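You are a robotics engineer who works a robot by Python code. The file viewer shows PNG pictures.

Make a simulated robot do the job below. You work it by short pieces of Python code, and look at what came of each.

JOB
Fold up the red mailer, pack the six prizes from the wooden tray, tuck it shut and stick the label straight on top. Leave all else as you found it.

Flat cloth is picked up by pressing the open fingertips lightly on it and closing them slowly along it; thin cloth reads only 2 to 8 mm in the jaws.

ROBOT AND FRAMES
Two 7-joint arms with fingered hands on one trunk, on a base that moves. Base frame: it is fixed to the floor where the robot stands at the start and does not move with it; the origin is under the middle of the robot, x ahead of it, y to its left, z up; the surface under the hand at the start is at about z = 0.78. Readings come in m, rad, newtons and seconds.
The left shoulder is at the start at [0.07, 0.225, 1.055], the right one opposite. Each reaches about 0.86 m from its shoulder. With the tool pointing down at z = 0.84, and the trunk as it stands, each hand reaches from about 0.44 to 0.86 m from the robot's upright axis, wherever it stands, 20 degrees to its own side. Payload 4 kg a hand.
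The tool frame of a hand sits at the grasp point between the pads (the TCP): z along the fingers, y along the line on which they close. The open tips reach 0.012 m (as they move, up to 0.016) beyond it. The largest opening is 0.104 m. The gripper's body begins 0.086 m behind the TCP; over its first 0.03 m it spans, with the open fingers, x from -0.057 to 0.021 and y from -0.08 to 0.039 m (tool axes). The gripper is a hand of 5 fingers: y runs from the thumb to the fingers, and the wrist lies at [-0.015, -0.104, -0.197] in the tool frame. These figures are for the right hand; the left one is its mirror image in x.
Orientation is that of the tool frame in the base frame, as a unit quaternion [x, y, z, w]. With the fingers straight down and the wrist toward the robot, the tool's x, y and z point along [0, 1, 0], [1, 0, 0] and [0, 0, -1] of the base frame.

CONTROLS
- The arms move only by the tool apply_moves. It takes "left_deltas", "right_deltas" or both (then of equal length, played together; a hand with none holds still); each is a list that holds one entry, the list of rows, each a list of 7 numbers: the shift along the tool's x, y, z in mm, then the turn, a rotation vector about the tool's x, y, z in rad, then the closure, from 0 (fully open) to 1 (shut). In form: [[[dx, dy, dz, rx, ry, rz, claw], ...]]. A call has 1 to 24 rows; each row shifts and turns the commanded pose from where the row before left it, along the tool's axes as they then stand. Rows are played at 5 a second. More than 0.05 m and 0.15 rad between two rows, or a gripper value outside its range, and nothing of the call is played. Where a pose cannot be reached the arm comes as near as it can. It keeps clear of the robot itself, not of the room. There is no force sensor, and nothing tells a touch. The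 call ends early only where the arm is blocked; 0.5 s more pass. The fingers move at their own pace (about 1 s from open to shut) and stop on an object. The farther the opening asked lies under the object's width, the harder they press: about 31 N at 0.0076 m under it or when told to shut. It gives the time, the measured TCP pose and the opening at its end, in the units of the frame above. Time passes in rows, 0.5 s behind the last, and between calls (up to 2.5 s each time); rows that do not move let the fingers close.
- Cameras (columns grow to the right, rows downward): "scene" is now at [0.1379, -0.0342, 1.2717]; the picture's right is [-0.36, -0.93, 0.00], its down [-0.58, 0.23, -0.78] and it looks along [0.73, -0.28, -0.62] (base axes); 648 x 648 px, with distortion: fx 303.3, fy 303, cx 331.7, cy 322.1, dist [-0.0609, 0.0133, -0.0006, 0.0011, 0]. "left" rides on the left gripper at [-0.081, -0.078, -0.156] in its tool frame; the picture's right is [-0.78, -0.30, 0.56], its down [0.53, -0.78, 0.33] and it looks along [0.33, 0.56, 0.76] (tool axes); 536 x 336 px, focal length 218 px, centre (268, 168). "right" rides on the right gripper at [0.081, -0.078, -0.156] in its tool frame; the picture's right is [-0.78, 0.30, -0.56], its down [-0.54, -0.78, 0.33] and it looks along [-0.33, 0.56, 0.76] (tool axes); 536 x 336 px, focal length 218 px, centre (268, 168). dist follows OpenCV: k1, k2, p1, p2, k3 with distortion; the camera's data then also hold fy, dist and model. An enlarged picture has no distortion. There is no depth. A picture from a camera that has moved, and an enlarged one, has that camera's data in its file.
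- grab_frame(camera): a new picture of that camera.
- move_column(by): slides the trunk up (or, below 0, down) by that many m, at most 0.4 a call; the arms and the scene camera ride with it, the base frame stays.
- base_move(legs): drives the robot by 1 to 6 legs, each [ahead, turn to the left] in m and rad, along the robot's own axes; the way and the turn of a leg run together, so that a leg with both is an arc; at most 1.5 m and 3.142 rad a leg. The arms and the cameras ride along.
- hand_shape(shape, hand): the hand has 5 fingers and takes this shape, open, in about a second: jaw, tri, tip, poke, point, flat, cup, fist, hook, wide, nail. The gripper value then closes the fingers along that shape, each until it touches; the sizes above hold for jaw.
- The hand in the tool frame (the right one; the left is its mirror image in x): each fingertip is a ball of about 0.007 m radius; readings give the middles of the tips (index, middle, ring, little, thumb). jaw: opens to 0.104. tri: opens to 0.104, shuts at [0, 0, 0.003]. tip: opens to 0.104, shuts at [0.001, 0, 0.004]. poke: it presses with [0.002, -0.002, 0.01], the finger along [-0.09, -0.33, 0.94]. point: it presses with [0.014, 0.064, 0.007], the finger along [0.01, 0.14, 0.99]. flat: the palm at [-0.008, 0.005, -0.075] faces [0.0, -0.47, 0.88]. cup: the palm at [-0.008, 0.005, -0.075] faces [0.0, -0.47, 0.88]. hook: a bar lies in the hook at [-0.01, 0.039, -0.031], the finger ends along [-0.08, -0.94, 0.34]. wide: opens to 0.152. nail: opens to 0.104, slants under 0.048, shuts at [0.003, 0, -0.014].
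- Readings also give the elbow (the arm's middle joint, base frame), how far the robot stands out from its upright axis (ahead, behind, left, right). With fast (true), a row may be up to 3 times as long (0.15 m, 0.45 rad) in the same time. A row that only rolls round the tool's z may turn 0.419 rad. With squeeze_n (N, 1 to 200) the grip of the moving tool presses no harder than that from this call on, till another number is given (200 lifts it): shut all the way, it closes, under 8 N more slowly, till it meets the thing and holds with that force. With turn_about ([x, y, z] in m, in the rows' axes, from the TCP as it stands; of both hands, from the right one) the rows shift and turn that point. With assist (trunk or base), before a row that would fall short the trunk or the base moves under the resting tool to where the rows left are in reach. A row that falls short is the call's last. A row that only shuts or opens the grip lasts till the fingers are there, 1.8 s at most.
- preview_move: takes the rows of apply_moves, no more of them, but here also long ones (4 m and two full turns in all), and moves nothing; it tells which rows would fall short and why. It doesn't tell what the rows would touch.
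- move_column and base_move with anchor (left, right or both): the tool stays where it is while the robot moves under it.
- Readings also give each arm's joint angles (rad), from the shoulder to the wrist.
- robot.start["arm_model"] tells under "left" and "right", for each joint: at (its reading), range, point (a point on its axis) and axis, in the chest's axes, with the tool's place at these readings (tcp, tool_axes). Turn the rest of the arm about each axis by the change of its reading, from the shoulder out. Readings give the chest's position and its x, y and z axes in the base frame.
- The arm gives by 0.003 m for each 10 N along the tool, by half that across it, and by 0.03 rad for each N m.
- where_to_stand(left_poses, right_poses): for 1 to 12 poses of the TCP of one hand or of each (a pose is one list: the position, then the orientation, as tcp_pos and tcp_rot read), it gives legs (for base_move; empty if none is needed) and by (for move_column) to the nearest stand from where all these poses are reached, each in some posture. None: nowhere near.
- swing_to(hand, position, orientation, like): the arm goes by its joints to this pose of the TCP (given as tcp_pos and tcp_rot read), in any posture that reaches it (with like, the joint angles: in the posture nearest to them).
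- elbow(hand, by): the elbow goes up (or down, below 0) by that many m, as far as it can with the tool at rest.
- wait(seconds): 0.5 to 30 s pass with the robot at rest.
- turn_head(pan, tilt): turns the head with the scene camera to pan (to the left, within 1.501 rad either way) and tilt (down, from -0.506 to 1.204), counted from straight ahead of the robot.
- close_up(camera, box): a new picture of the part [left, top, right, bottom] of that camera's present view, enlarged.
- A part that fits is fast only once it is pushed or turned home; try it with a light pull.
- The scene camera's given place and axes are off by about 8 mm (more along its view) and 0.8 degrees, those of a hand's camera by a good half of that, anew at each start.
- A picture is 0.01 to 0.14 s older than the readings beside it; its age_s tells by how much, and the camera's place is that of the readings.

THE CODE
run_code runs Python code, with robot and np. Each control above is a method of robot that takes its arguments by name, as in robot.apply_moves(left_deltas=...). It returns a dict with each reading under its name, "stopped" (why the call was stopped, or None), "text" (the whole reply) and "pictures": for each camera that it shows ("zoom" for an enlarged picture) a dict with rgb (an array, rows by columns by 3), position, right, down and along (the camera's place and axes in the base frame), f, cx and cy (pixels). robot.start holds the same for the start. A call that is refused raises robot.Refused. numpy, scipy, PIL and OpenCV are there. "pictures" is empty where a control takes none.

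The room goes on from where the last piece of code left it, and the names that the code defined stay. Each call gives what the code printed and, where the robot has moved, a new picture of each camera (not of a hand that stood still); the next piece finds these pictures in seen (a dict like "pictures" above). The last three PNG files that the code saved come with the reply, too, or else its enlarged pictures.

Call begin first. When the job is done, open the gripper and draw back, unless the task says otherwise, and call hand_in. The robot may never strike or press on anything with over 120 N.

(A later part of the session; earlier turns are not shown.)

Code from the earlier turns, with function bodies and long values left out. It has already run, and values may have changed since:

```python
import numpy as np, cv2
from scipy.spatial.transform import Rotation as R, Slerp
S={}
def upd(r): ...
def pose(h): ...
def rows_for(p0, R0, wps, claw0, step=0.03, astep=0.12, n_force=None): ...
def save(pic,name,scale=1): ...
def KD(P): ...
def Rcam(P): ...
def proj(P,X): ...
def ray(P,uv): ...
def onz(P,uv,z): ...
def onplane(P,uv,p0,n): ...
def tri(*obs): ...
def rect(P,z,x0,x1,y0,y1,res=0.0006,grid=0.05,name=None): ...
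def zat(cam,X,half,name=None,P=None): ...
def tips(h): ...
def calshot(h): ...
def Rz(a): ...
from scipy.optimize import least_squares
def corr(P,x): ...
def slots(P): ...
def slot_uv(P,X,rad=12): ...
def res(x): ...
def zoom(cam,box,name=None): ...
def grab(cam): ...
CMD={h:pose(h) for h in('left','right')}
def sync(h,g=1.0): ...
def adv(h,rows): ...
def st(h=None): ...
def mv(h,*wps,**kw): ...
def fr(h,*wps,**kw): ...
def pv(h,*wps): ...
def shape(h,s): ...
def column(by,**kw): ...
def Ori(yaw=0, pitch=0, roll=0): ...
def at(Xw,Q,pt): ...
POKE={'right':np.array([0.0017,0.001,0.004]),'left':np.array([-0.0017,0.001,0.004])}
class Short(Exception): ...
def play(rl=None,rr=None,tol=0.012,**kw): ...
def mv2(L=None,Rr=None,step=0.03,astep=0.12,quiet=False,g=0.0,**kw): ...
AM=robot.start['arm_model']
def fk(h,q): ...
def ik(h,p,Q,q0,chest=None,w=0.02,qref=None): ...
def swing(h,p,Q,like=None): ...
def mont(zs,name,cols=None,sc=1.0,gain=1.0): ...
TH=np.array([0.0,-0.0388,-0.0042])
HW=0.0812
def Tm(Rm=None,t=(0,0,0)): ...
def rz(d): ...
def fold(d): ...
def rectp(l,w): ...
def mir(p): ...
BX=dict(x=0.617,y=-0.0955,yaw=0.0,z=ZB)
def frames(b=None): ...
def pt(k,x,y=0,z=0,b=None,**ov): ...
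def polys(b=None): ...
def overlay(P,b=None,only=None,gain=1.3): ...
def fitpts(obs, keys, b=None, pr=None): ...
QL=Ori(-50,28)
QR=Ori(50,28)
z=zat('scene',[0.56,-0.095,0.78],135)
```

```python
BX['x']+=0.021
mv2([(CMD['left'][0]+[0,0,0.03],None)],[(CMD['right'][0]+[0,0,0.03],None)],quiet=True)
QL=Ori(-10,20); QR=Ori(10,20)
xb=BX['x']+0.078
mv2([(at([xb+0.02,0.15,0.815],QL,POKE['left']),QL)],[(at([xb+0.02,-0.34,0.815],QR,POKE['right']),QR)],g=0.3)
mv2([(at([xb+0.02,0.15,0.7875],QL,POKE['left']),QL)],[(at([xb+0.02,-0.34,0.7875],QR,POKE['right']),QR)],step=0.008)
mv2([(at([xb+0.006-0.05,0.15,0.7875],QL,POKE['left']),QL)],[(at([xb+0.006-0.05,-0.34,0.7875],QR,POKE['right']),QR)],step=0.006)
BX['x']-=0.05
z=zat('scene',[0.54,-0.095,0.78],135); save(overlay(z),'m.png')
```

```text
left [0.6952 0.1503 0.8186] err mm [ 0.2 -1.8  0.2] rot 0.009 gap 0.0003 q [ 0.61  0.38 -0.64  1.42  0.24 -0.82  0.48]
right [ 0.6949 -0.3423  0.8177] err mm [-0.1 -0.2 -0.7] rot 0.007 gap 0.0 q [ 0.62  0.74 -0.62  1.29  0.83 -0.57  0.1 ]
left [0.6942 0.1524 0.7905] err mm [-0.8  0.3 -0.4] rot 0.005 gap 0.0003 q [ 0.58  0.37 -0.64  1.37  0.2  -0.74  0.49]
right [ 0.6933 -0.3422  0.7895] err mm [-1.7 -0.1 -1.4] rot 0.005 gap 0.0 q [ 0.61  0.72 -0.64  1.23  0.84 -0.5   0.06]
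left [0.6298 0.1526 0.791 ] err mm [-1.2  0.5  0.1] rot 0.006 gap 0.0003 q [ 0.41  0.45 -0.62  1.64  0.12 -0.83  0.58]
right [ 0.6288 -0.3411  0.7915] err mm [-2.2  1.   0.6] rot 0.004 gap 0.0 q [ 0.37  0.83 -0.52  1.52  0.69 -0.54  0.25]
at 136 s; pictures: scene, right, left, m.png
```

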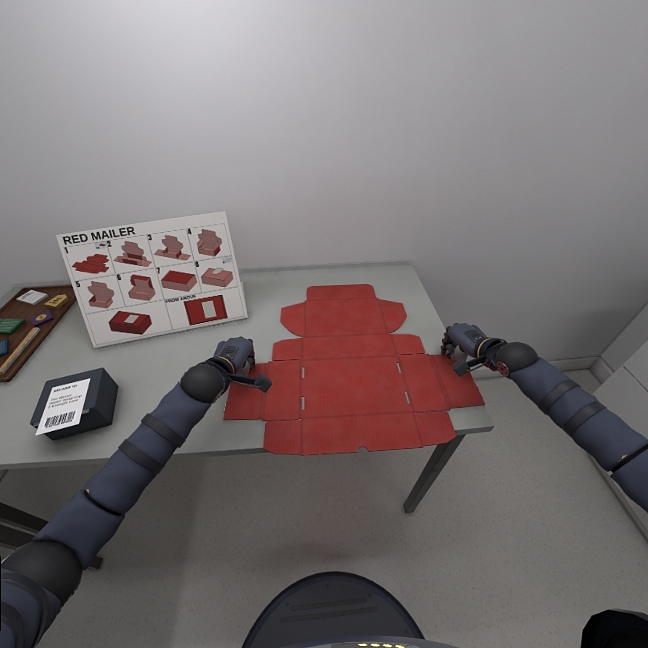

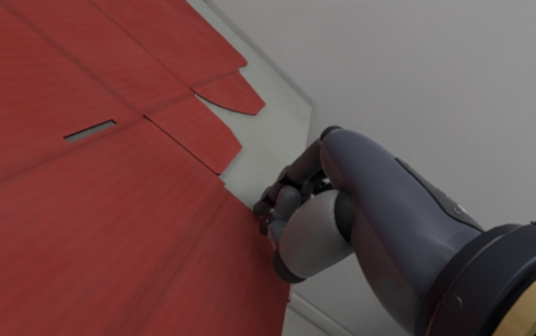

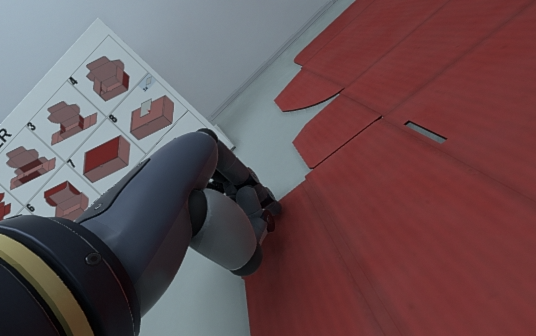

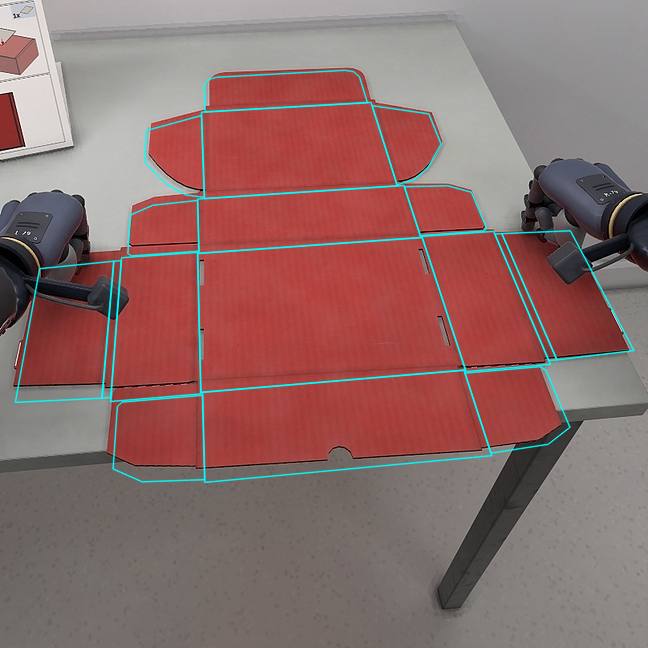

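```python
SLP=[(0.043,0.1195),(-0.043,0.1195),(0.043,-0.1195),(-0.043,-0.1195)]
def fitslots(z,rad=25):
    obs=[]
    red=slots(z); m=(red<0.12).astype(np.uint8); n,lab,stt,cc=cv2.connectedComponentsWithStats(m)
    for s in SLP:
        uv=proj(z,pt('base',*s))[0]; c=[k for k in range(1,n) if 25<stt[k,4]<3000 and np.hypot(*(cc[k]-uv))<rad]
        if c:
            k=max(c,key=lambda k:stt[k,4]); obs.append((z,cc[k],'base',*s))
    print(len(obs),'slots'); return fitpts(obs,['x','y','yaw'])
BX=fitslots(z)
POKE={'right':np.array([0.002,-0.001,0.002]),'left':np.array([-0.002,-0.001,0.002])}
mv2([(CMD['left'][0]+[0,0,0.02],None)],[(CMD['right'][0]+[0,0,0.02],None)],quiet=True)
a=pt('Li',0.035,-0.078); b=pt('Ri',0.035,0.078); print(a,b)
mv2([(at([a[0]+0.018,a[1],0.806],QL,POKE['left']),QL),(at([a[0]+0.018,a[1],0.7862],QL,POKE['left']),QL)],[(at([b[0]+0.018,b[1],0.806],QR,POKE['right']),QR),(at([b[0]+0.018,b[1],0.7862],QR,POKE['right']),QR)],step=0.008)
mv2([(at([0.535+0.078+0.005,a[1],0.7862],QL,POKE['left']),QL,None,10)],[(at([0.535+0.078+0.005,b[1],0.7862],QR,POKE['right']),QR,None,10)])
BX['x']=0.535;BX['yaw']=0
z=zat('scene',[0.54,-0.095,0.78],135);BX=fitslots(z); save(overlay(z),'m.png')
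```

```text
4 slots
{'x': np.float64(0.5571), 'y': np.float64(-0.093), 'yaw': np.float64(-1.6)} res mm [0.4 0.3 0.4 0.3]
[0.64202162 0.15421941 0.783     ] [ 0.62812457 -0.34458704  0.783     ]
left [0.661  0.1565 0.7889] err mm [0.4 0.4 0.5] rot 0.007 gap 0.0003 q [ 0.49  0.42 -0.63  1.52  0.16 -0.78  0.54]
right [ 0.6449 -0.3443  0.7888] err mm [-1.8  2.2  0.4] rot 0.006 gap 0.0 q [ 0.43  0.82 -0.56  1.45  0.72 -0.51  0.21]
left [0.6186 0.1579 0.7895] err mm [0.  1.8 1.1] rot 0.007 gap 0.0003 q [ 0.37  0.47 -0.6   1.68  0.11 -0.83  0.58]
right [ 0.6172 -0.3456  0.7901] err mm [-1.4  0.9  1.7] rot 0.007 gap 0.0 q [ 0.32  0.86 -0.5   1.56  0.66 -0.52  0.28]
4 slots
{'x': np.float64(0.5348), 'y': np.float64(-0.0939), 'yaw': np.float64(-0.5)} res mm [0.2 0.3 0.2 0.2]
at 141 s; pictures: scene, right, left, m.png
```

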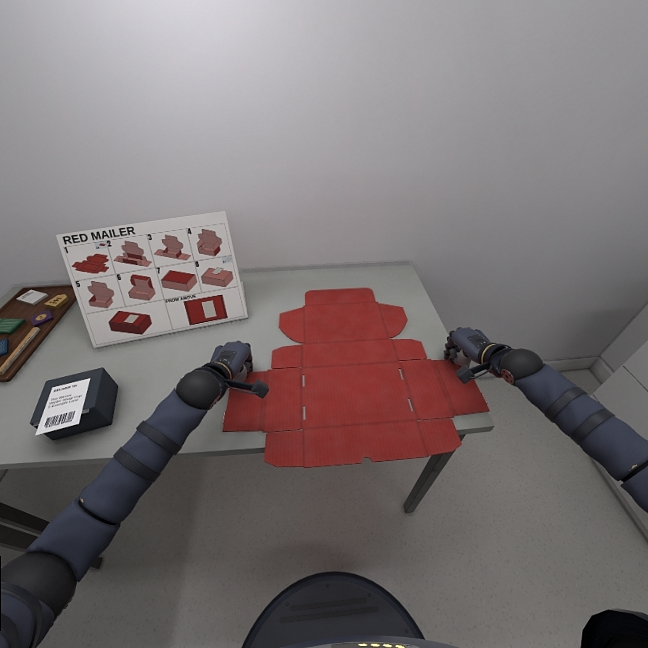

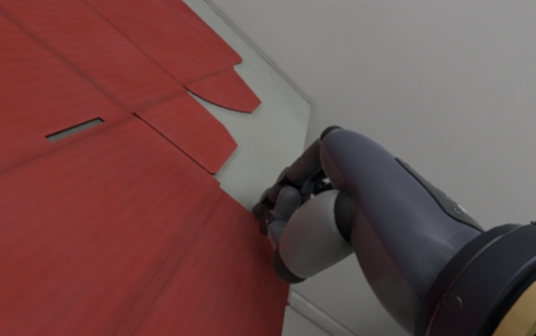

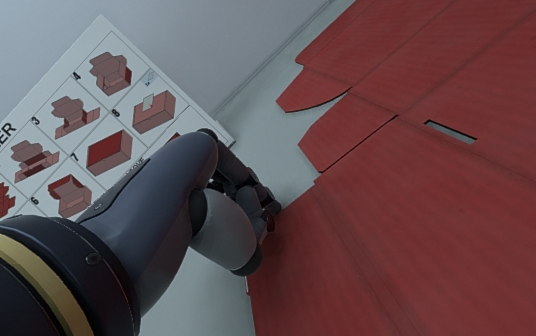

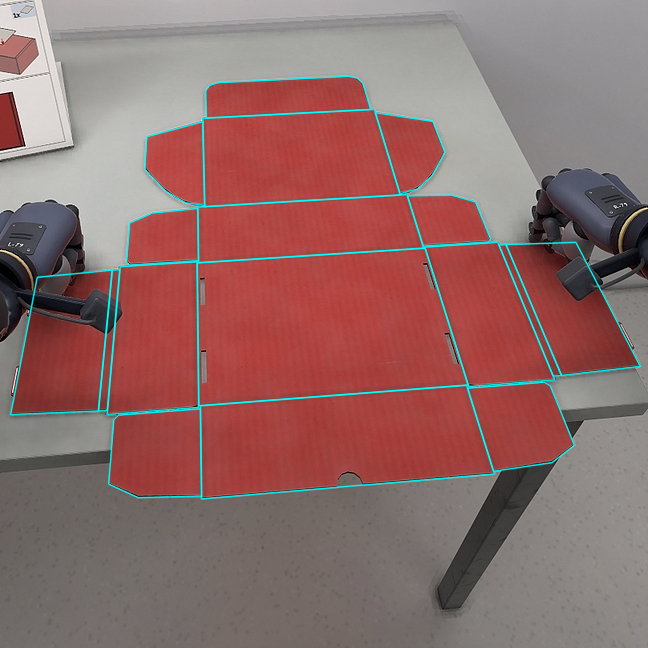

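```python
mv2([(CMD['left'][0]+[0.005,0,0.06],None)],[(CMD['right'][0]+[0.005,0,0.06],None),([0.50,-0.25,0.88],Ori(0,25))],quiet=True,g=0.3)
shape('left','jaw'); shape('right','nail')
QL=Ori(-80,0)
fr('left',([0.59,-0.035,0.85],QL),([0.59,-0.035,0.81],QL))
mv('left',([0.59,-0.035,0.790],QL),step=0.005); print(np.round(tips('left'),4))
QR=Ori(0,25)
def thp(k,r,y,th,off=-0.011,**ov): return pt(k,r,y,off,**{k:th},**ov)
p0=thp('F',0.068,0.065,0); print(p0)
pv('right',(at([0.345,p0[1],0.84],QR,TH),QR,0.4),(at([0.345,p0[1],0.765],QR,TH),QR),(at(p0+[0,0,-0.005],QR,TH),QR),(at(thp('F',0.068,0.065,90),QR,TH),QR));
```

```text
left [ 0.5891 -0.0351  0.8105] err mm [-0.9 -0.1  0.5] rot 0.005 gap 0.0989 q [ 0.95  0.17 -0.99  1.11  1.25 -1.14 -0.75]
left [ 0.5909 -0.0361  0.7941] err mm [ 0.9 -1.1  4.1] rot 0.015 gap 0.0982 q [ 0.93  0.16 -0.99  1.07  1.25 -1.11 -0.8 ]
[[ 0.5953 -0.0951  0.7913]
 [ 0.6103 -0.0911  0.7912]
 [ 0.6287 -0.0894  0.7954]
 [ 0.6426 -0.0851  0.814 ]
 [ 0.5808  0.0226  0.7912]]
[ 0.38470579 -0.15754473  0.772     ]
every row is in reach
right fingertips at the last pose, as now bent (base frame): [[0.532, -0.158, 0.886], [0.454, -0.167, 0.904], [0.448, -0.183, 0.91], [0.445, -0.194, 0.915], [0.424, -0.158, 0.836]]
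at 150 s; pictures: scene, right, left
```

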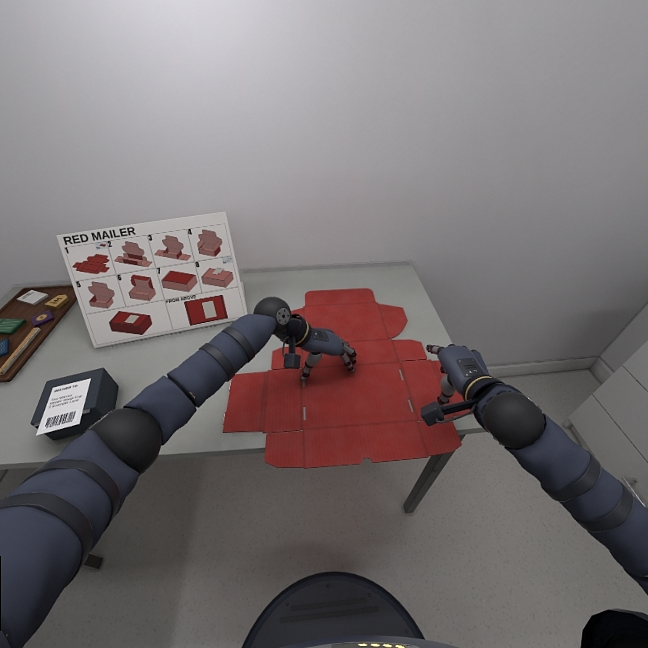

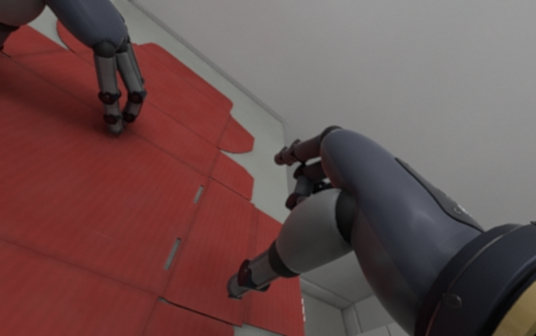

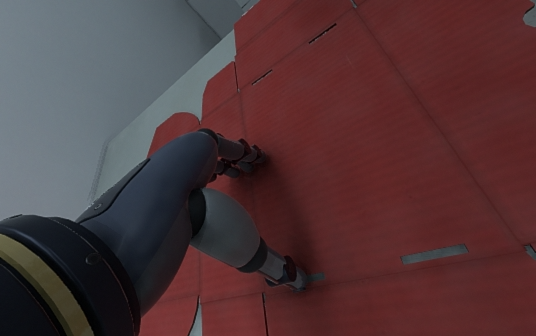

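```python
fr('right',(at([0.40,-0.18,0.85],QR,TH),QR,0.4),(at([0.352,p0[1],0.81],QR,TH),QR))
mv('right',(at([0.352,p0[1],0.766],QR,TH),QR),(at([0.385,p0[1],0.766],QR,TH),QR),step=0.012)
def arc(h,Q,tp,k,r,y,ths,off=-0.011,**ov): return [(at(thp(k,r,y,t,off,**ov),Q,tp),Q,None,1) for t in ths]
mv('right',*arc('right',QR,TH,'F',0.068,0.065,np.arange(0,46,5)))
a=zat('left',pt('F',0.04,0.03,F=45),110)
mv('right',*arc('right',QR,TH,'F',0.068,0.065,np.arange(50,91,5)))
BX['F']=90
z=zat('scene',[0.50,-0.095,0.78],100); mont([overlay(z),a],'m.png')
```

```text
right [ 0.3879 -0.1566  0.8226] err mm [-1.   0.9  0. ] rot 0.004 gap 0.0618 q [-0.35  0.51 -0.54  2.4  -0.55 -1.03  0.88]
right [ 0.421  -0.157   0.7784] err mm [-0.9  0.5 -0.2] rot 0.003 gap 0.062 q [-0.28  0.49 -0.54  2.22 -0.55 -0.93  0.94]
right [ 0.4315 -0.158   0.8359] err mm [-2.3 -0.3  0. ] rot 0.008 gap 0.063 q [-0.19  0.5  -0.52  2.36 -0.41 -1.1   0.82]
right [ 0.4759 -0.1592  0.863 ] err mm [-2.7 -1.1 -0.6] rot 0.005 gap 0.0629 q [-0.01  0.48 -0.5   2.31 -0.26 -1.19  0.74]
at 159 s; pictures: scene, right, left, m.png
```

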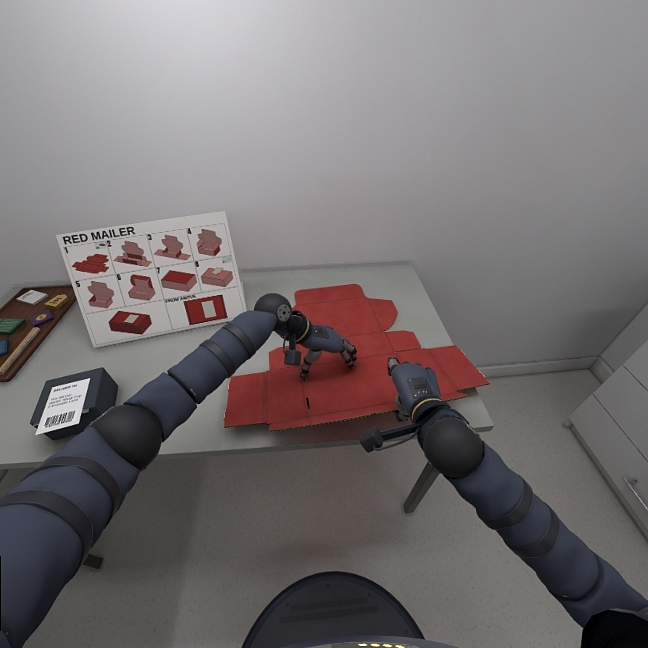

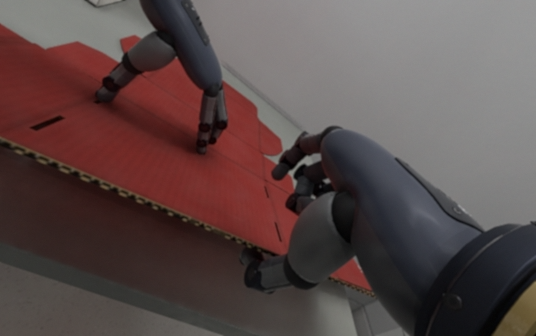

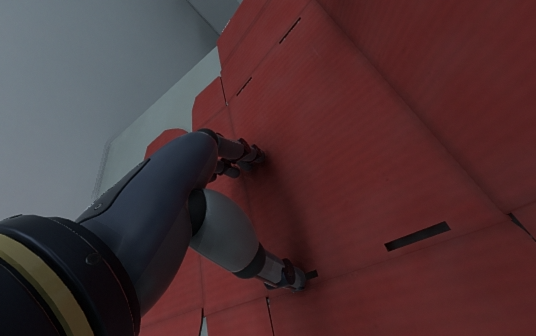

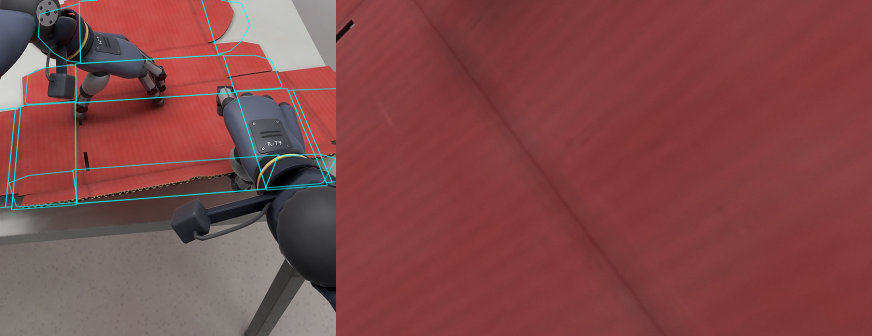

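```python
z1=zat('scene',[0.50,-0.095,0.78],135); st()
mv('right',*arc('right',QR,TH,'F',0.075,0.065,np.arange(85,-1,-8.5)))
z=zat('scene',[0.50,-0.095,0.78],135); mont([z1,z],'m.png',gain=1.3)
```

```text
left [ 0.5942 -0.0358  0.7981] err mm [ 4.2 -0.8  8.1] rot 0.014 gap 0.0963 q [ 0.95  0.16 -0.99  1.07  1.25 -1.12 -0.79]
right [ 0.4759 -0.1592  0.863 ] err mm [-2.7 -1.1 -0.6] rot 0.005 gap 0.0629 q [-0.01  0.48 -0.5   2.31 -0.26 -1.19  0.74]
right [ 0.4131 -0.1568  0.7839] err mm [-1.5  0.7 -0.7] rot 0.004 gap 0.0623 q [-0.3   0.5  -0.55  2.25 -0.56 -0.94  0.94]
at 164 s; pictures: scene, right, left, m.png
```

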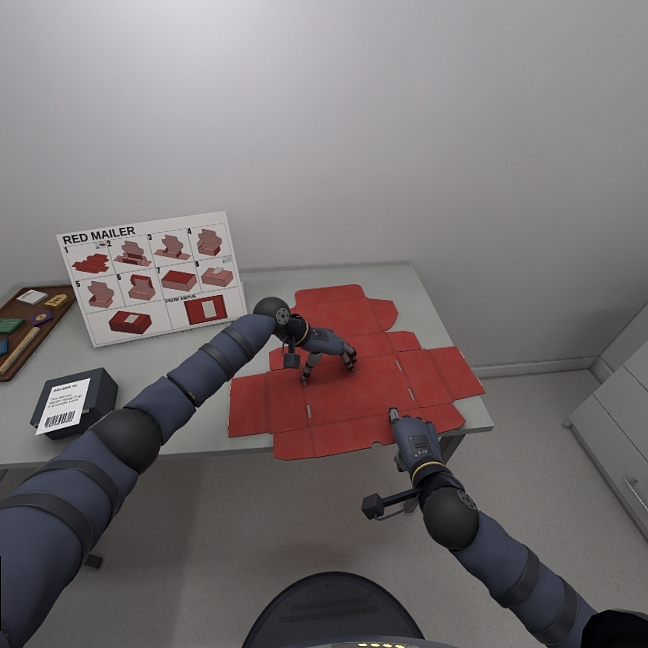

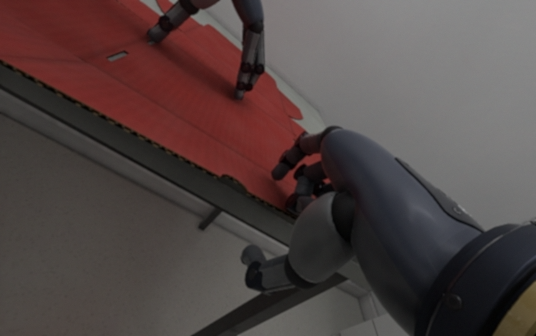

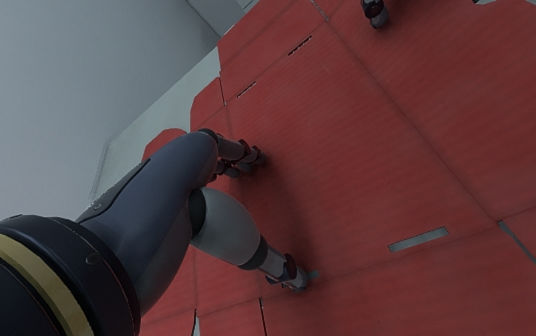

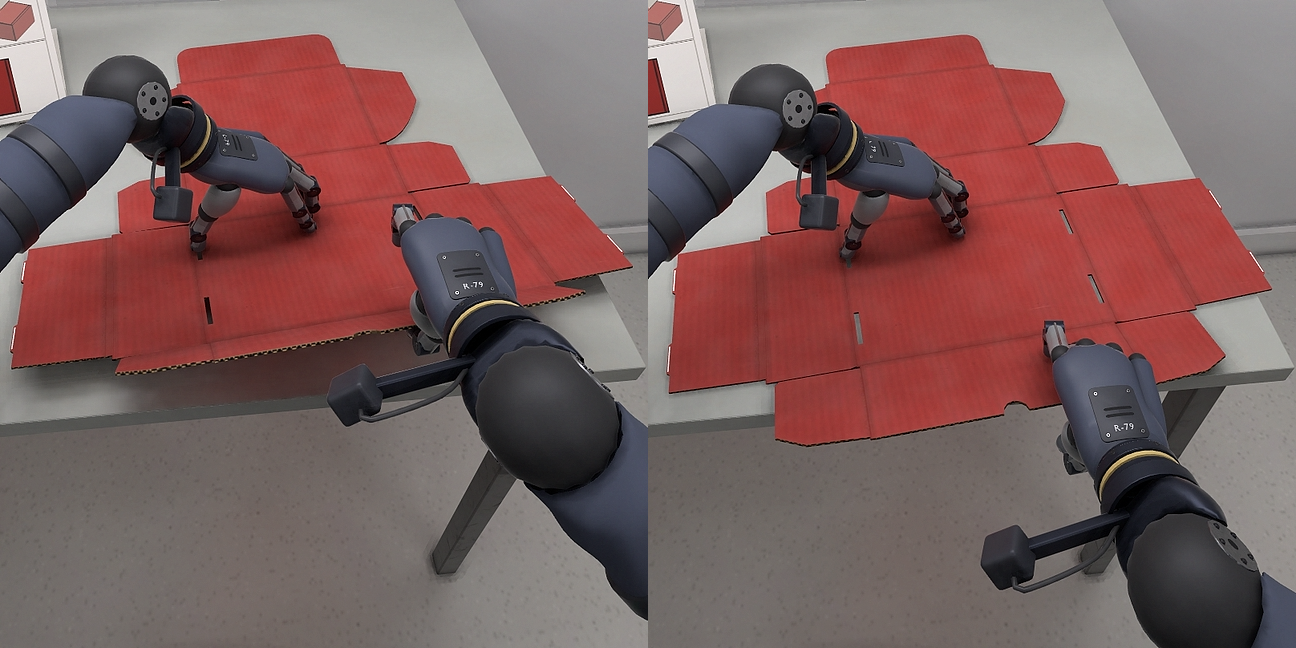

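```python
BX['F']=10
BX=fitpts([(z,(857.5-648,328),'base',*SLP[1]),(z,(1066-648,221),'base',*SLP[2]),(z,(1095.5-648,288),'base',*SLP[3]),(z,(868-648,438),'F',HW,-0.123),(z,(1225-648,355),'FR',0.077,-0.063),(z,(776-648,437),'FL',0.077,0.063)],['x','y','yaw','F'])
def bw(u,v,z): 
    p=pt('base',u,v); p[2]=z; return p
yw=BX['yaw']; QL=Ori(-90+yw,0)
mv('left',(CMD['left'][0]+[0,0,0.02],None),quiet=True)
fr('left',(bw(-0.005,0.05,0.81),QL))
mv('left',(bw(-0.005,0.05,0.788),QL),step=0.006); print(np.round(tips('left'),4))
```

```text
{'x': np.float64(0.5508), 'y': np.float64(-0.0995), 'yaw': np.float64(5.3), 'F': np.float64(17.8)} res mm [0.8 0.4 0.3 1.6 0.2 1.6]
left [ 0.5393 -0.0474  0.8098] err mm [-1.9  2.8 -0.2] rot 0.007 gap 0.1038 q [ 0.9   0.23 -1.03  1.32  1.23 -1.16 -0.67]
left [ 0.5412 -0.051   0.7934] err mm [-0.  -0.8  5.4] rot 0.018 gap 0.1024 q [ 0.88  0.21 -1.03  1.26  1.24 -1.13 -0.73]
[[ 0.5396 -0.1096  0.7917]
 [ 0.557  -0.1075  0.7909]
 [ 0.5744 -0.1072  0.7949]
 [ 0.5886 -0.1041  0.8135]
 [ 0.5349  0.0082  0.7912]]
at 167 s; pictures: scene, left
```

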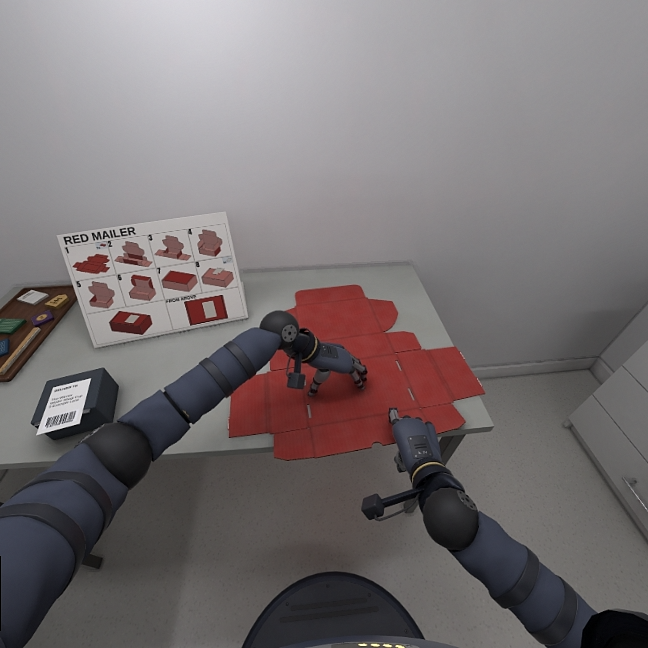

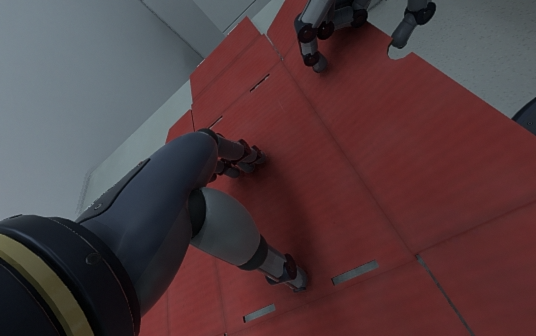

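```python
QR=Ori(yw,25)
mv('right',(at(thp('F',0.068,0.07,8),QR,TH),QR),step=0.01)
mv('right',*arc('right',QR,TH,'F',0.068,0.07,np.arange(15,106,5))); st('left')
BX['F']=105
z1=zat('scene',[0.50,-0.095,0.80],110); o1=overlay(z1,only=['base','F','FL','FR'])
mv('right',*arc('right',QR,TH,'F',0.068,0.07,np.arange(100,39,-10)))
BX['F']=75
z=zat('scene',[0.50,-0.095,0.80],110); mont([o1,overlay(z,only=['base','F','FL','FR'])],'m.png')
```

```text
right [ 0.4433 -0.1813  0.7944] err mm [-1.  -1.7  0.2] rot 0.005 gap 0.0623 q [-0.2   0.64 -0.5   2.22 -0.34 -0.87  0.9 ]
right [ 0.5185 -0.1723  0.8641] err mm [-1.3  0.4 -0. ] rot 0.004 gap 0.0623 q [ 0.14  0.61 -0.52  2.2  -0.06 -1.08  0.75]
left [ 0.5424 -0.0523  0.7928] err mm [ 1.2 -2.1  4.8] rot 0.02 gap 0.0938 q [ 0.88  0.21 -1.03  1.26  1.24 -1.12 -0.73]
right [ 0.4539 -0.1773  0.8311] err mm [-0.   1.4  0.2] rot 0.002 gap 0.0627 q [-0.12  0.66 -0.5   2.3  -0.24 -0.99  0.85]
at 175 s; pictures: scene, right, left, m.png
```

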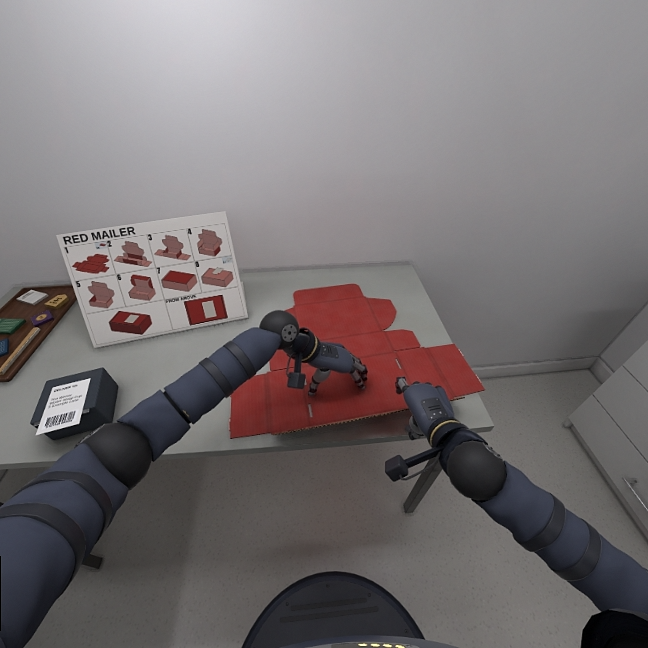

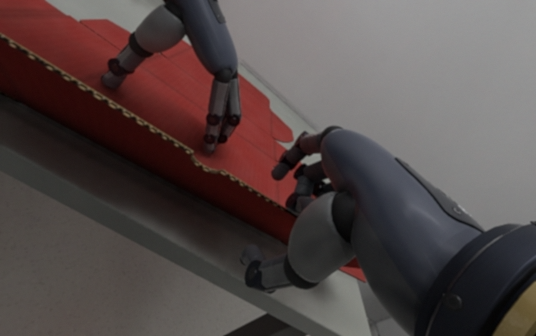

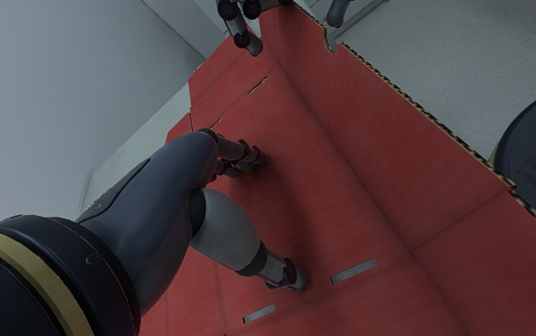

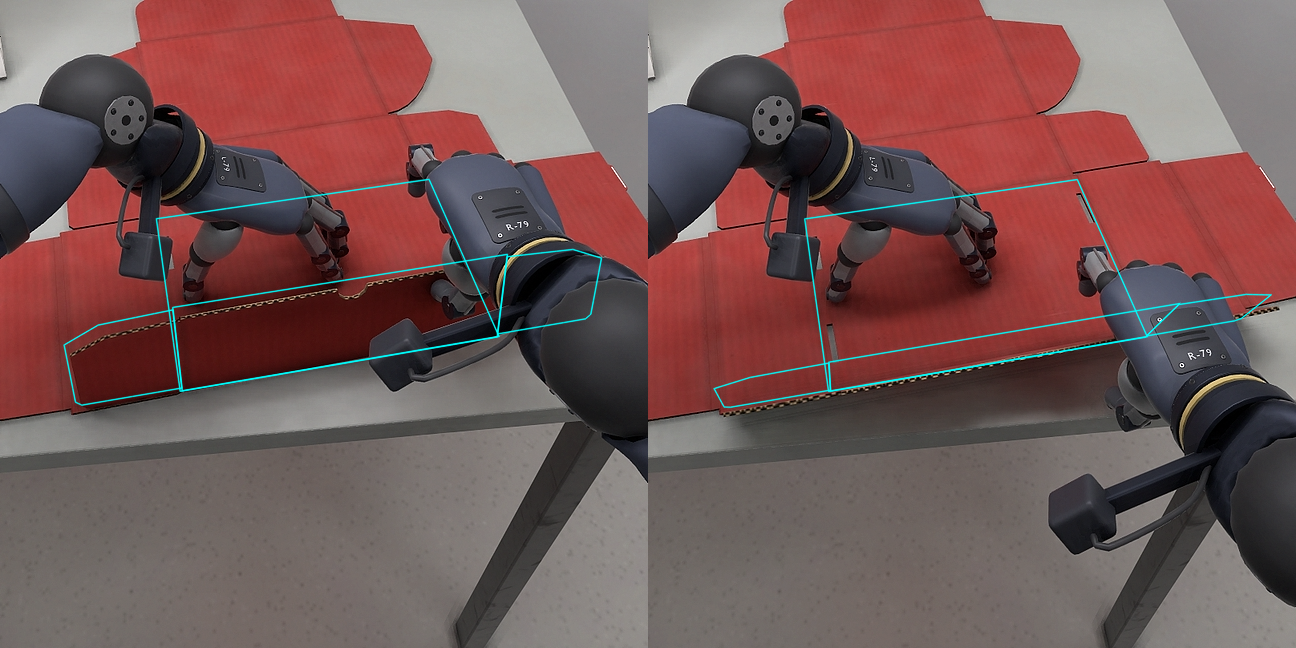

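```python
BX=fitpts([(z,(832-648,343),'base',*SLP[1]),(z,(1087-648,209),'base',*SLP[2]),(z,(1279-648,308),'FR',0.077,-0.063),(z,(722-648,413),'FL',0.077,0.063)],['x','y','yaw','F'])
_=fitpts([(z1,(170,320),'F',HW,-0.123),(z1,(70,355),'FL',0.077,0.063)],['F'])
yw=BX['yaw']; QL=Ori(-90+yw,0); QR=Ori(yw,25)
mv('left',(CMD['left'][0]+[0,0,0.02],None),quiet=True)
mv('left',(bw(0.018,0.05,0.808),QL),(bw(0.018,0.05,0.788),QL),step=0.008)
mv('right',*arc('right',QR,TH,'F',0.068,0.07,np.arange(45,141,5),off=-0.009)); st('left')
BX['F']=135
z1=zat('scene',[0.50,-0.095,0.80],110); o1=overlay(z1,only=['base','F','FL','FR'])
mv('right',*arc('right',QR,TH,'F',0.068,0.07,np.arange(130,59,-10)))
BX['F']=90
z=zat('scene',[0.50,-0.095,0.80],110); mont([o1,overlay(z,only=['base','F','FL','FR'])],'m.png')
```

```text
{'x': np.float64(0.5529), 'y': np.float64(-0.1017), 'yaw': np.float64(6.2), 'F': np.float64(61.3)} res mm [0.1 0.6 0.4 0.3]
{'F': np.float64(97.2)} res mm [6.3 0.6]
left [ 0.5656 -0.049   0.7941] err mm [0.2 1.  6.1] rot 0.014 gap 0.0969 q [ 0.91  0.17 -1.01  1.14  1.26 -1.13 -0.79]
right [ 0.5592 -0.171   0.8482] err mm [-2.9  0.1  2. ] rot 0.006 gap 0.0625 q [ 0.24  0.57 -0.56  2.03 -0.01 -0.99  0.72]
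left [ 0.5663 -0.0508  0.7933] err mm [ 0.9 -0.8  5.3] rot 0.02 gap 0.0972 q [ 0.91  0.17 -1.01  1.14  1.26 -1.12 -0.79]
right [ 0.4719 -0.1796  0.8481] err mm [-0.9  1.2 -0.9] rot 0.004 gap 0.0625 q [-0.03  0.68 -0.5   2.3  -0.14 -1.02  0.81]
at 187 s; pictures: scene, right, left, m.png
```

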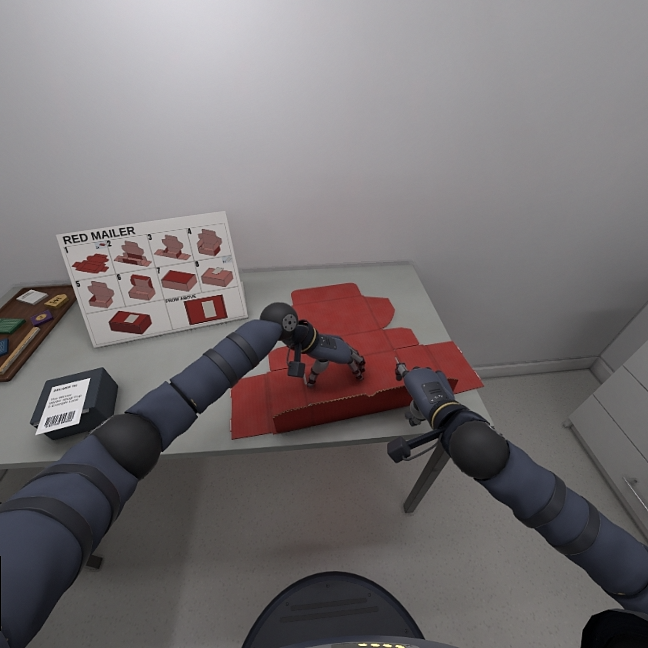

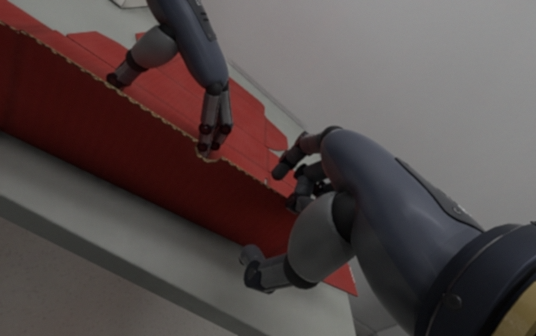

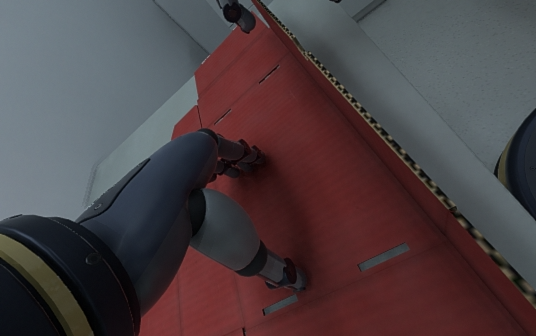

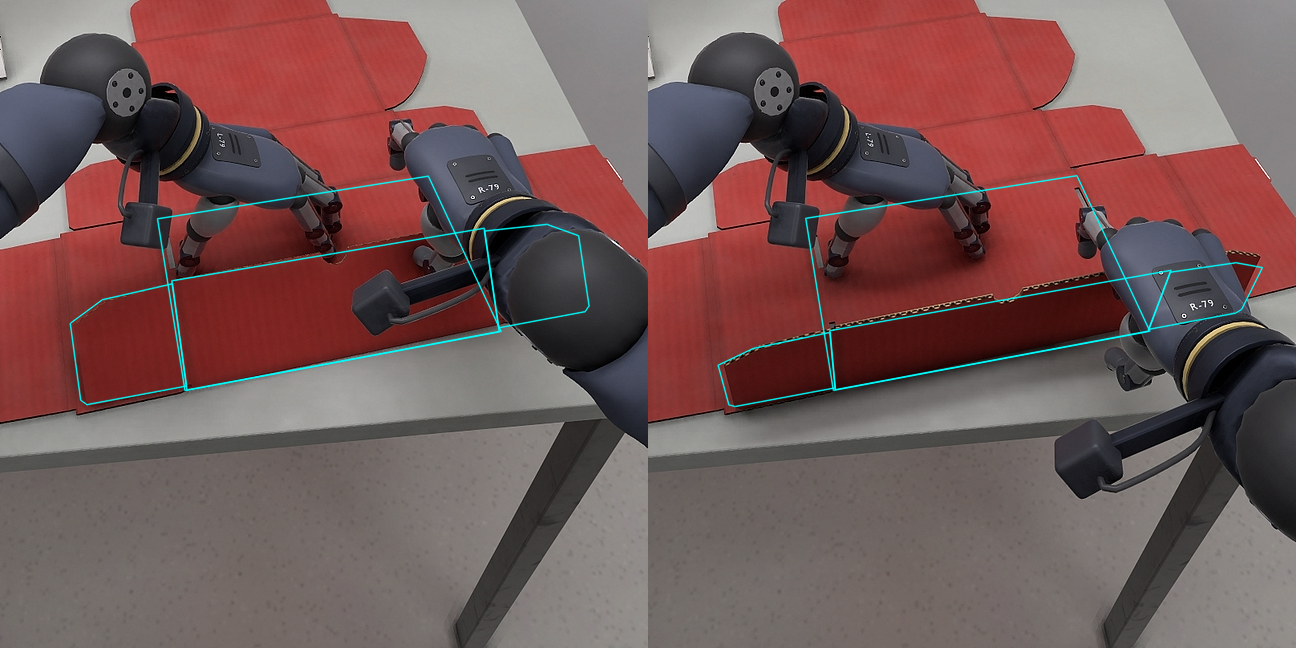

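```python
mv2([(CMD['left'][0]+[0,0,0.12],None),([0.5,0.22,0.98],Ori(-50,0))],[(CMD['right'][0]+[-0.01,0,0.08],None),([0.48,-0.36,0.96],Ori(0,10))],quiet=True,g=0.3)
z=zat('scene',[0.55,-0.095,0.80],125); 
def RfromCols(X_,Y_,Z_): return R.from_matrix(np.array([X_,Y_,Z_]).T)
Ft=np.array([0,0.882,0.471]); Nt=np.array([0,-0.471,0.882]); HT=RfromCols([1,0,0],Ft,Nt)
MT=np.array([-0.0112,0.0992,-0.0126])
def flatpose(b,k,th,r,y,off,al=20,be=20,rollth=None):
    bb=dict(b); bb[k]=th; F=frames(bb)[k]; p=(F@np.array([r,y,off,1]))[:3]
    if rollth is not None: bb[k]=rollth; F=frames(bb)[k]
    Q=R.from_matrix(F[:3,:3])*R.from_euler('z',be,degrees=True)*R.from_euler('x',al,degrees=True)*HT.inv()
    return at(p,Q,MT),Q
b2=dict(BX); b2.update(x=0.56,y=-0.25,yaw=-25)
for ch in ([0,0,1.18],[0,-0.2,1.10],[0.05,-0.2,1.05],[0,-0.3,1.05]):
    q=np.array([0.6,0.6,-0.3,1.2,1.0,-0.5,-1.0]); print(ch)
    for th in [130,90,45,0]:
        p,Q=flatpose(b2,'B',th,0.062,-0.095,-0.010); q,e,a,pts=ik('right',p,Q,q,ch)
        print('  ',th,np.round(q,2),round(e,3),round(a,2),'elb',np.round(pts[3],2),'wr',np.round(pts[5],2))
save(overlay(z),'m.png')
```

```text
[0, 0, 1.18]
   130 [ 0.8   0.74 -0.25  0.68  1.48 -1.93 -0.74] 0.0 0.0 elb [ 0.26 -0.44  1.02] wr [ 0.54 -0.58  0.99]
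   90 [ 1.22  0.71 -1.82  0.18  2.83 -1.98 -0.52] 0.067 0.32 elb [ 0.31 -0.43  1.09] wr [ 0.55 -0.6   0.99]
   45 [ 0.86  0.69 -0.91  0.16  2.83 -1.98  0.55] 0.131 0.64 elb [ 0.28 -0.42  1.02] wr [ 0.48 -0.6   0.87]
   0 [ 0.63  0.51 -0.18  0.13  2.81 -1.77  1.47] 0.118 0.65 elb [ 0.26 -0.38  0.96] wr [ 0.43 -0.53  0.75]
[0, -0.2, 1.1]
   130 [ 0.7   0.76 -0.48  1.46  1.77 -1.61 -0.04] 0.0 0.0 elb [ 0.24 -0.65  0.92] wr [ 0.54 -0.58  0.99]
   90 [ 1.28  0.49 -1.65  0.33  2.83 -1.98 -0.22] 0.003 0.02 elb [ 0.36 -0.56  1.01] wr [ 0.65 -0.63  0.92]
   45 [ 0.98  0.47 -0.99  0.24  2.83 -1.98  0.55] 0.057 0.3 elb [ 0.33 -0.56  0.94] wr [ 0.59 -0.66  0.8 ]
   0 [ 0.76  0.31 -0.41  0.13  2.83 -1.87  1.26] 0.059 0.31 elb [ 0.3  -0.52  0.88] wr [ 0.52 -0.61  0.68]
[0.05, -0.2, 1.05]
   130 [ 0.67  0.94 -0.48  1.71  1.92 -1.54  0.1 ] 0.0 0.0 elb [ 0.26 -0.69  0.9 ] wr [ 0.54 -0.58  0.99]
   90 [ 0.91  0.65 -0.54  0.96  2.17 -1.97  0.27] 0.0 0.0 elb [ 0.34 -0.62  0.9 ] wr [ 0.65 -0.63  0.92]
   45 [ 0.93  0.57 -0.9   0.51  2.83 -1.98  0.63] 0.027 0.17 elb [ 0.36 -0.59  0.89] wr [ 0.64 -0.66  0.78]
   0 [ 0.74  0.34 -0.39  0.23  2.83 -1.98  1.28] 0.026 0.15 elb [ 0.34 -0.53  0.83] wr [ 0.58 -0.62  0.64]
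[0, -0.3, 1.05]
   130 [ 0.82  0.64 -0.58  1.6   1.71 -1.53  0.24] 0.0 0.0 elb [ 0.28 -0.71  0.88] wr [ 0.54 -0.58  0.99]
   90 [ 1.01  0.39 -0.52  0.79  1.99 -1.91  0.28] 0.0 0.0 elb [ 0.34 -0.64  0.9 ] wr [ 0.65 -0.63  0.92]
   45 [ 1.08  0.3  -1.01  0.2   2.83 -1.98  0.56] 0.031 0.16 elb [ 0.36 -0.61  0.91] wr [ 0.64 -0.66  0.78]
   0 [ 0.84  0.18 -0.49  0.13  2.83 -1.86  1.18] 0.034 0.18 elb [ 0.32 -0.58  0.85] wr [ 0.56 -0.62  0.65]
at 193 s; pictures: scene, right, left, m.png
```

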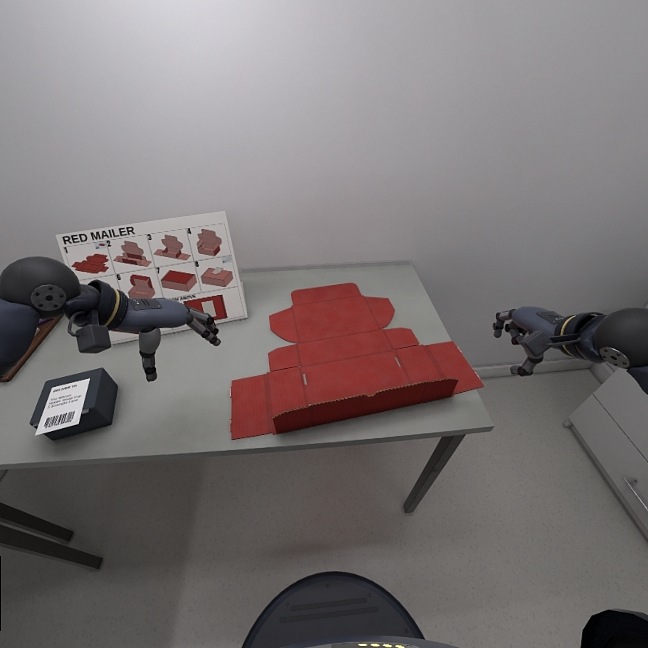

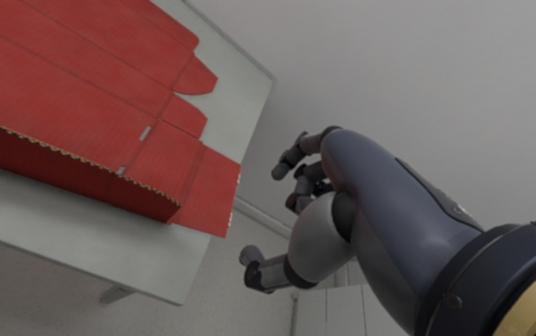

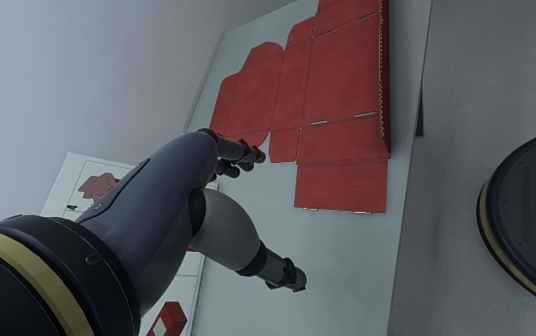

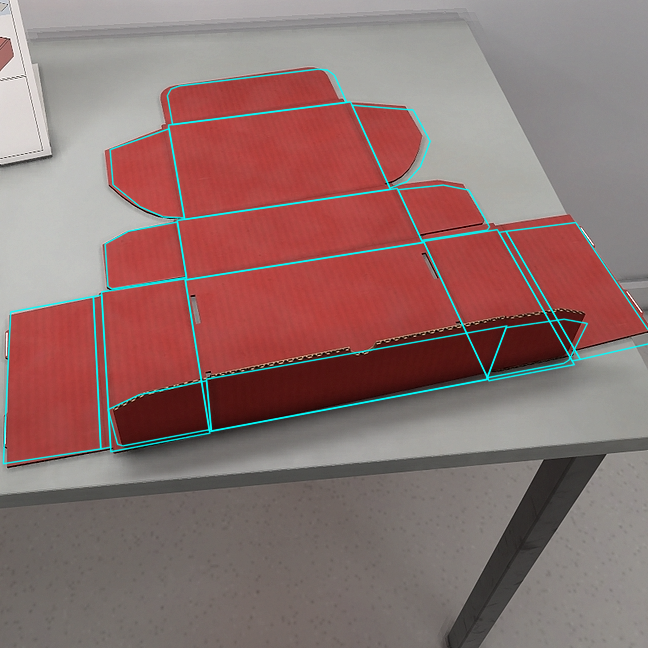

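```python
BX=fitpts([(z,(196,309),'base',*SLP[0]),(z,(430,265),'base',*SLP[2]),(z,(110,407),'FL',0.077,0.063),(z,(585,314),'FR',0.077,-0.063),(z,(106,149),'WL',0.072,-0.128),(z,(7,465),'Li',0.078,0.076)],['x','y','yaw','F'])
def margin(h,q):
    lo,hi=np.array(AM[h]['range']).T; return float(np.min(np.minimum(q-lo,hi-q)))
for yaw,xc,yc in [(-55,0.58,-0.25),(-70,0.59,-0.255),(-90,0.60,-0.265)]:
    b2=dict(BX); b2.update(x=xc,y=yc,yaw=yaw)
    for ch in ([0,0,1.10],[0,-0.15,1.10],[0,-0.25,1.10],[0,-0.25,1.0]):
        q=np.array([0.6,0.6,-0.3,1.2,1.0,-0.5,0.0]); out=[]
        for th in [130,90,45,0]:
            p,Q=flatpose(b2,'B',th,0.062,-0.095,-0.010,al=15); q,e,a,pts=ik('right',p,Q,q,ch); out.append((round(e,3),round(margin('right',q),2)))
        Ql=Ori(max(yaw,-75),8); ql,e,a,_=ik('left',pt('base',-0.02,-0.03,0.01,b=b2),Ql,[1,0.3,-1,1.2,1.2,-1,-0.5],ch)
        print(yaw,ch,[tuple(map(float,o)) for o in out],np.round(q,1),'L',round(e,3),np.round(ql,1))
```

```text
{'x': np.float64(0.5574), 'y': np.float64(-0.1026), 'yaw': np.float64(7.3), 'F': np.float64(90.6)} res mm [0.9 1.  1.2 0.3 0.5 0.6]
-55 [0, 0, 1.1] [(0.0, 0.36), (0.0, 0.22), (0.022, 0.03), (0.035, 0.03)] [ 0.6  0.6 -0.1  0.1  2.8 -1.9  1.1] L 0.0 [ 1.  -0.2 -1.1  1.1  0.6 -1.   0.2]
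-55 [0, -0.15, 1.1] [(0.0, 0.42), (0.0, 0.68), (0.0, 0.31), (0.0, 0.08)] [ 0.6  0.4  0.   0.2  2.6 -1.9  1. ] L 0.0 [ 0.8  0.2 -1.   1.6  0.7 -1.1  0.1]
-55 [0, -0.25, 1.1] [(0.0, 0.32), (0.0, 0.75), (0.0, 0.5), (0.0, 0.32)] [ 0.3  0.2  0.1  0.8  2.5 -1.6  1. ] L 0.0 [ 0.8  0.4 -0.9  1.7  0.9 -1.1  0. ]
-55 [0, -0.25, 1.0] [(0.0, 0.25), (0.0, 0.63), (0.0, 0.59), (0.0, 0.29)] [ 0.2  0.3  0.1  1.3  2.6 -1.3  1.2] L 0.0 [ 1.   0.5 -0.9  1.8  1.  -1.2  0.1]
-70 [0, 0, 1.1] [(0.0, 0.45), (0.0, 0.03), (0.0, 0.03), (0.004, 0.03)] [ 0.5  0.6  0.   0.1  2.8 -2.   0.9] L 0.0 [ 1.1 -0.2 -1.1  1.   1.  -0.9 -0.2]
-70 [0, -0.15, 1.1] [(0.0, 0.19), (0.0, 0.59), (0.0, 0.52), (0.0, 0.4)] [ 0.1  0.2  0.4  1.   2.5 -1.6  1. ] L 0.0 [ 1.   0.2 -1.1  1.4  1.1 -1.  -0.3]
-70 [0, -0.25, 1.1] [(0.0, 0.14), (0.0, 0.43), (0.0, 0.51), (0.0, 0.32)] [ 0.1 -0.1  0.5  1.2  2.3 -1.5  1. ] L 0.0 [ 0.9  0.5 -1.   1.6  1.2 -1.  -0.4]
-70 [0, -0.25, 1.0] [(0.0, 0.06), (0.0, 0.29), (0.0, 0.51), (0.0, 0.23)] [ 0.  -0.2  0.5  1.6  2.2 -1.3  1.3] L 0.0 [ 1.1  0.5 -0.9  1.6  1.3 -1.2 -0.3]
-90 [0, 0, 1.1] [(0.0, 0.14), (0.0, 0.52), (0.0, 0.47), (0.0, 0.42)] [ 0.1  0.1  0.9  1.1  2.3 -1.6  1.1] L 0.0 [ 1.1 -0.3 -1.1  0.8  1.2 -0.9 -0.5]
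-90 [0, -0.15, 1.1] [(0.005, 0.03), (0.0, 0.2), (0.0, 0.28), (0.0, 0.13)] [-0.  -0.3  0.8  1.4  2.2 -1.5  1. ] L 0.0 [ 1.   0.2 -1.   1.3  1.2 -1.  -0.5]
-90 [0, -0.25, 1.1] [(0.0, 0.09), (0.0, 0.13), (0.0, 0.08), (0.0, 0.03)] [-0.2 -0.4  0.5  1.5  2.3 -1.4  0.8] L 0.0 [ 0.9  0.4 -1.   1.5  1.4 -1.1 -0.6]
-90 [0, -0.25, 1.0] [(0.007, 0.03), (0.012, 0.03), (0.0, 0.03), (0.0, 0.03)] [-0.3 -0.4  0.4  1.9  2.3 -1.1  0.9] L 0.0 [ 1.1  0.4 -0.9  1.5  1.4 -1.2 -0.4]
at 193 s; pictures: none, as the robot has not moved
```

```python
yw=BX['yaw']; QL=Ori(yw,0); g0=pt('F',0.055,-0.035,-0.0015); print(g0)
mv2([(g0+[0,0,0.09],QL,0.5)],[([0.42,-0.52,1.02],Ori(-10,10))],g=0.3)
mv('left',(g0,QL,0.6),step=0.015)
mv('left',(None,None,0.85,2),(None,None,1.0,3),squeeze_n=10)
print(S['left_fingertips'])
```

```text
[ 0.47112393 -0.0783738   0.83801249]
left [ 0.4724 -0.0774  0.9267] err mm [ 1.3  1.  -1.3] rot 0.003 gap 0.0522 q [ 1.1   0.04 -1.31  1.82  0.47 -1.94  1.52]
right [ 0.4189 -0.5201  1.0211] err mm [-1.1 -0.1  1.1] rot 0.002 gap 0.0625 q [-0.37  1.01  0.88  2.09  1.08 -1.39  0.22]
left [ 0.4701 -0.0781  0.8372] err mm [-1.   0.3 -0.8] rot 0.003 gap 0.0415 q [ 1.08  0.09 -1.53  1.74  0.45 -1.73  1.67]
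left [ 0.4703 -0.0785  0.8369] err mm [-0.8 -0.1 -1.1] rot 0.002 gap 0.0065 q [ 1.08  0.09 -1.53  1.73  0.45 -1.73  1.67]
[[-0.0061, 0.0085, 0.0037], [0.0116, 0.0091, 0.004], [0.0278, 0.0087, 0.0013], [0.0427, 0.0081, -0.0127], [-0.0003, -0.0056, 0.0008]]
at 204 s; pictures: scene, right, left
```

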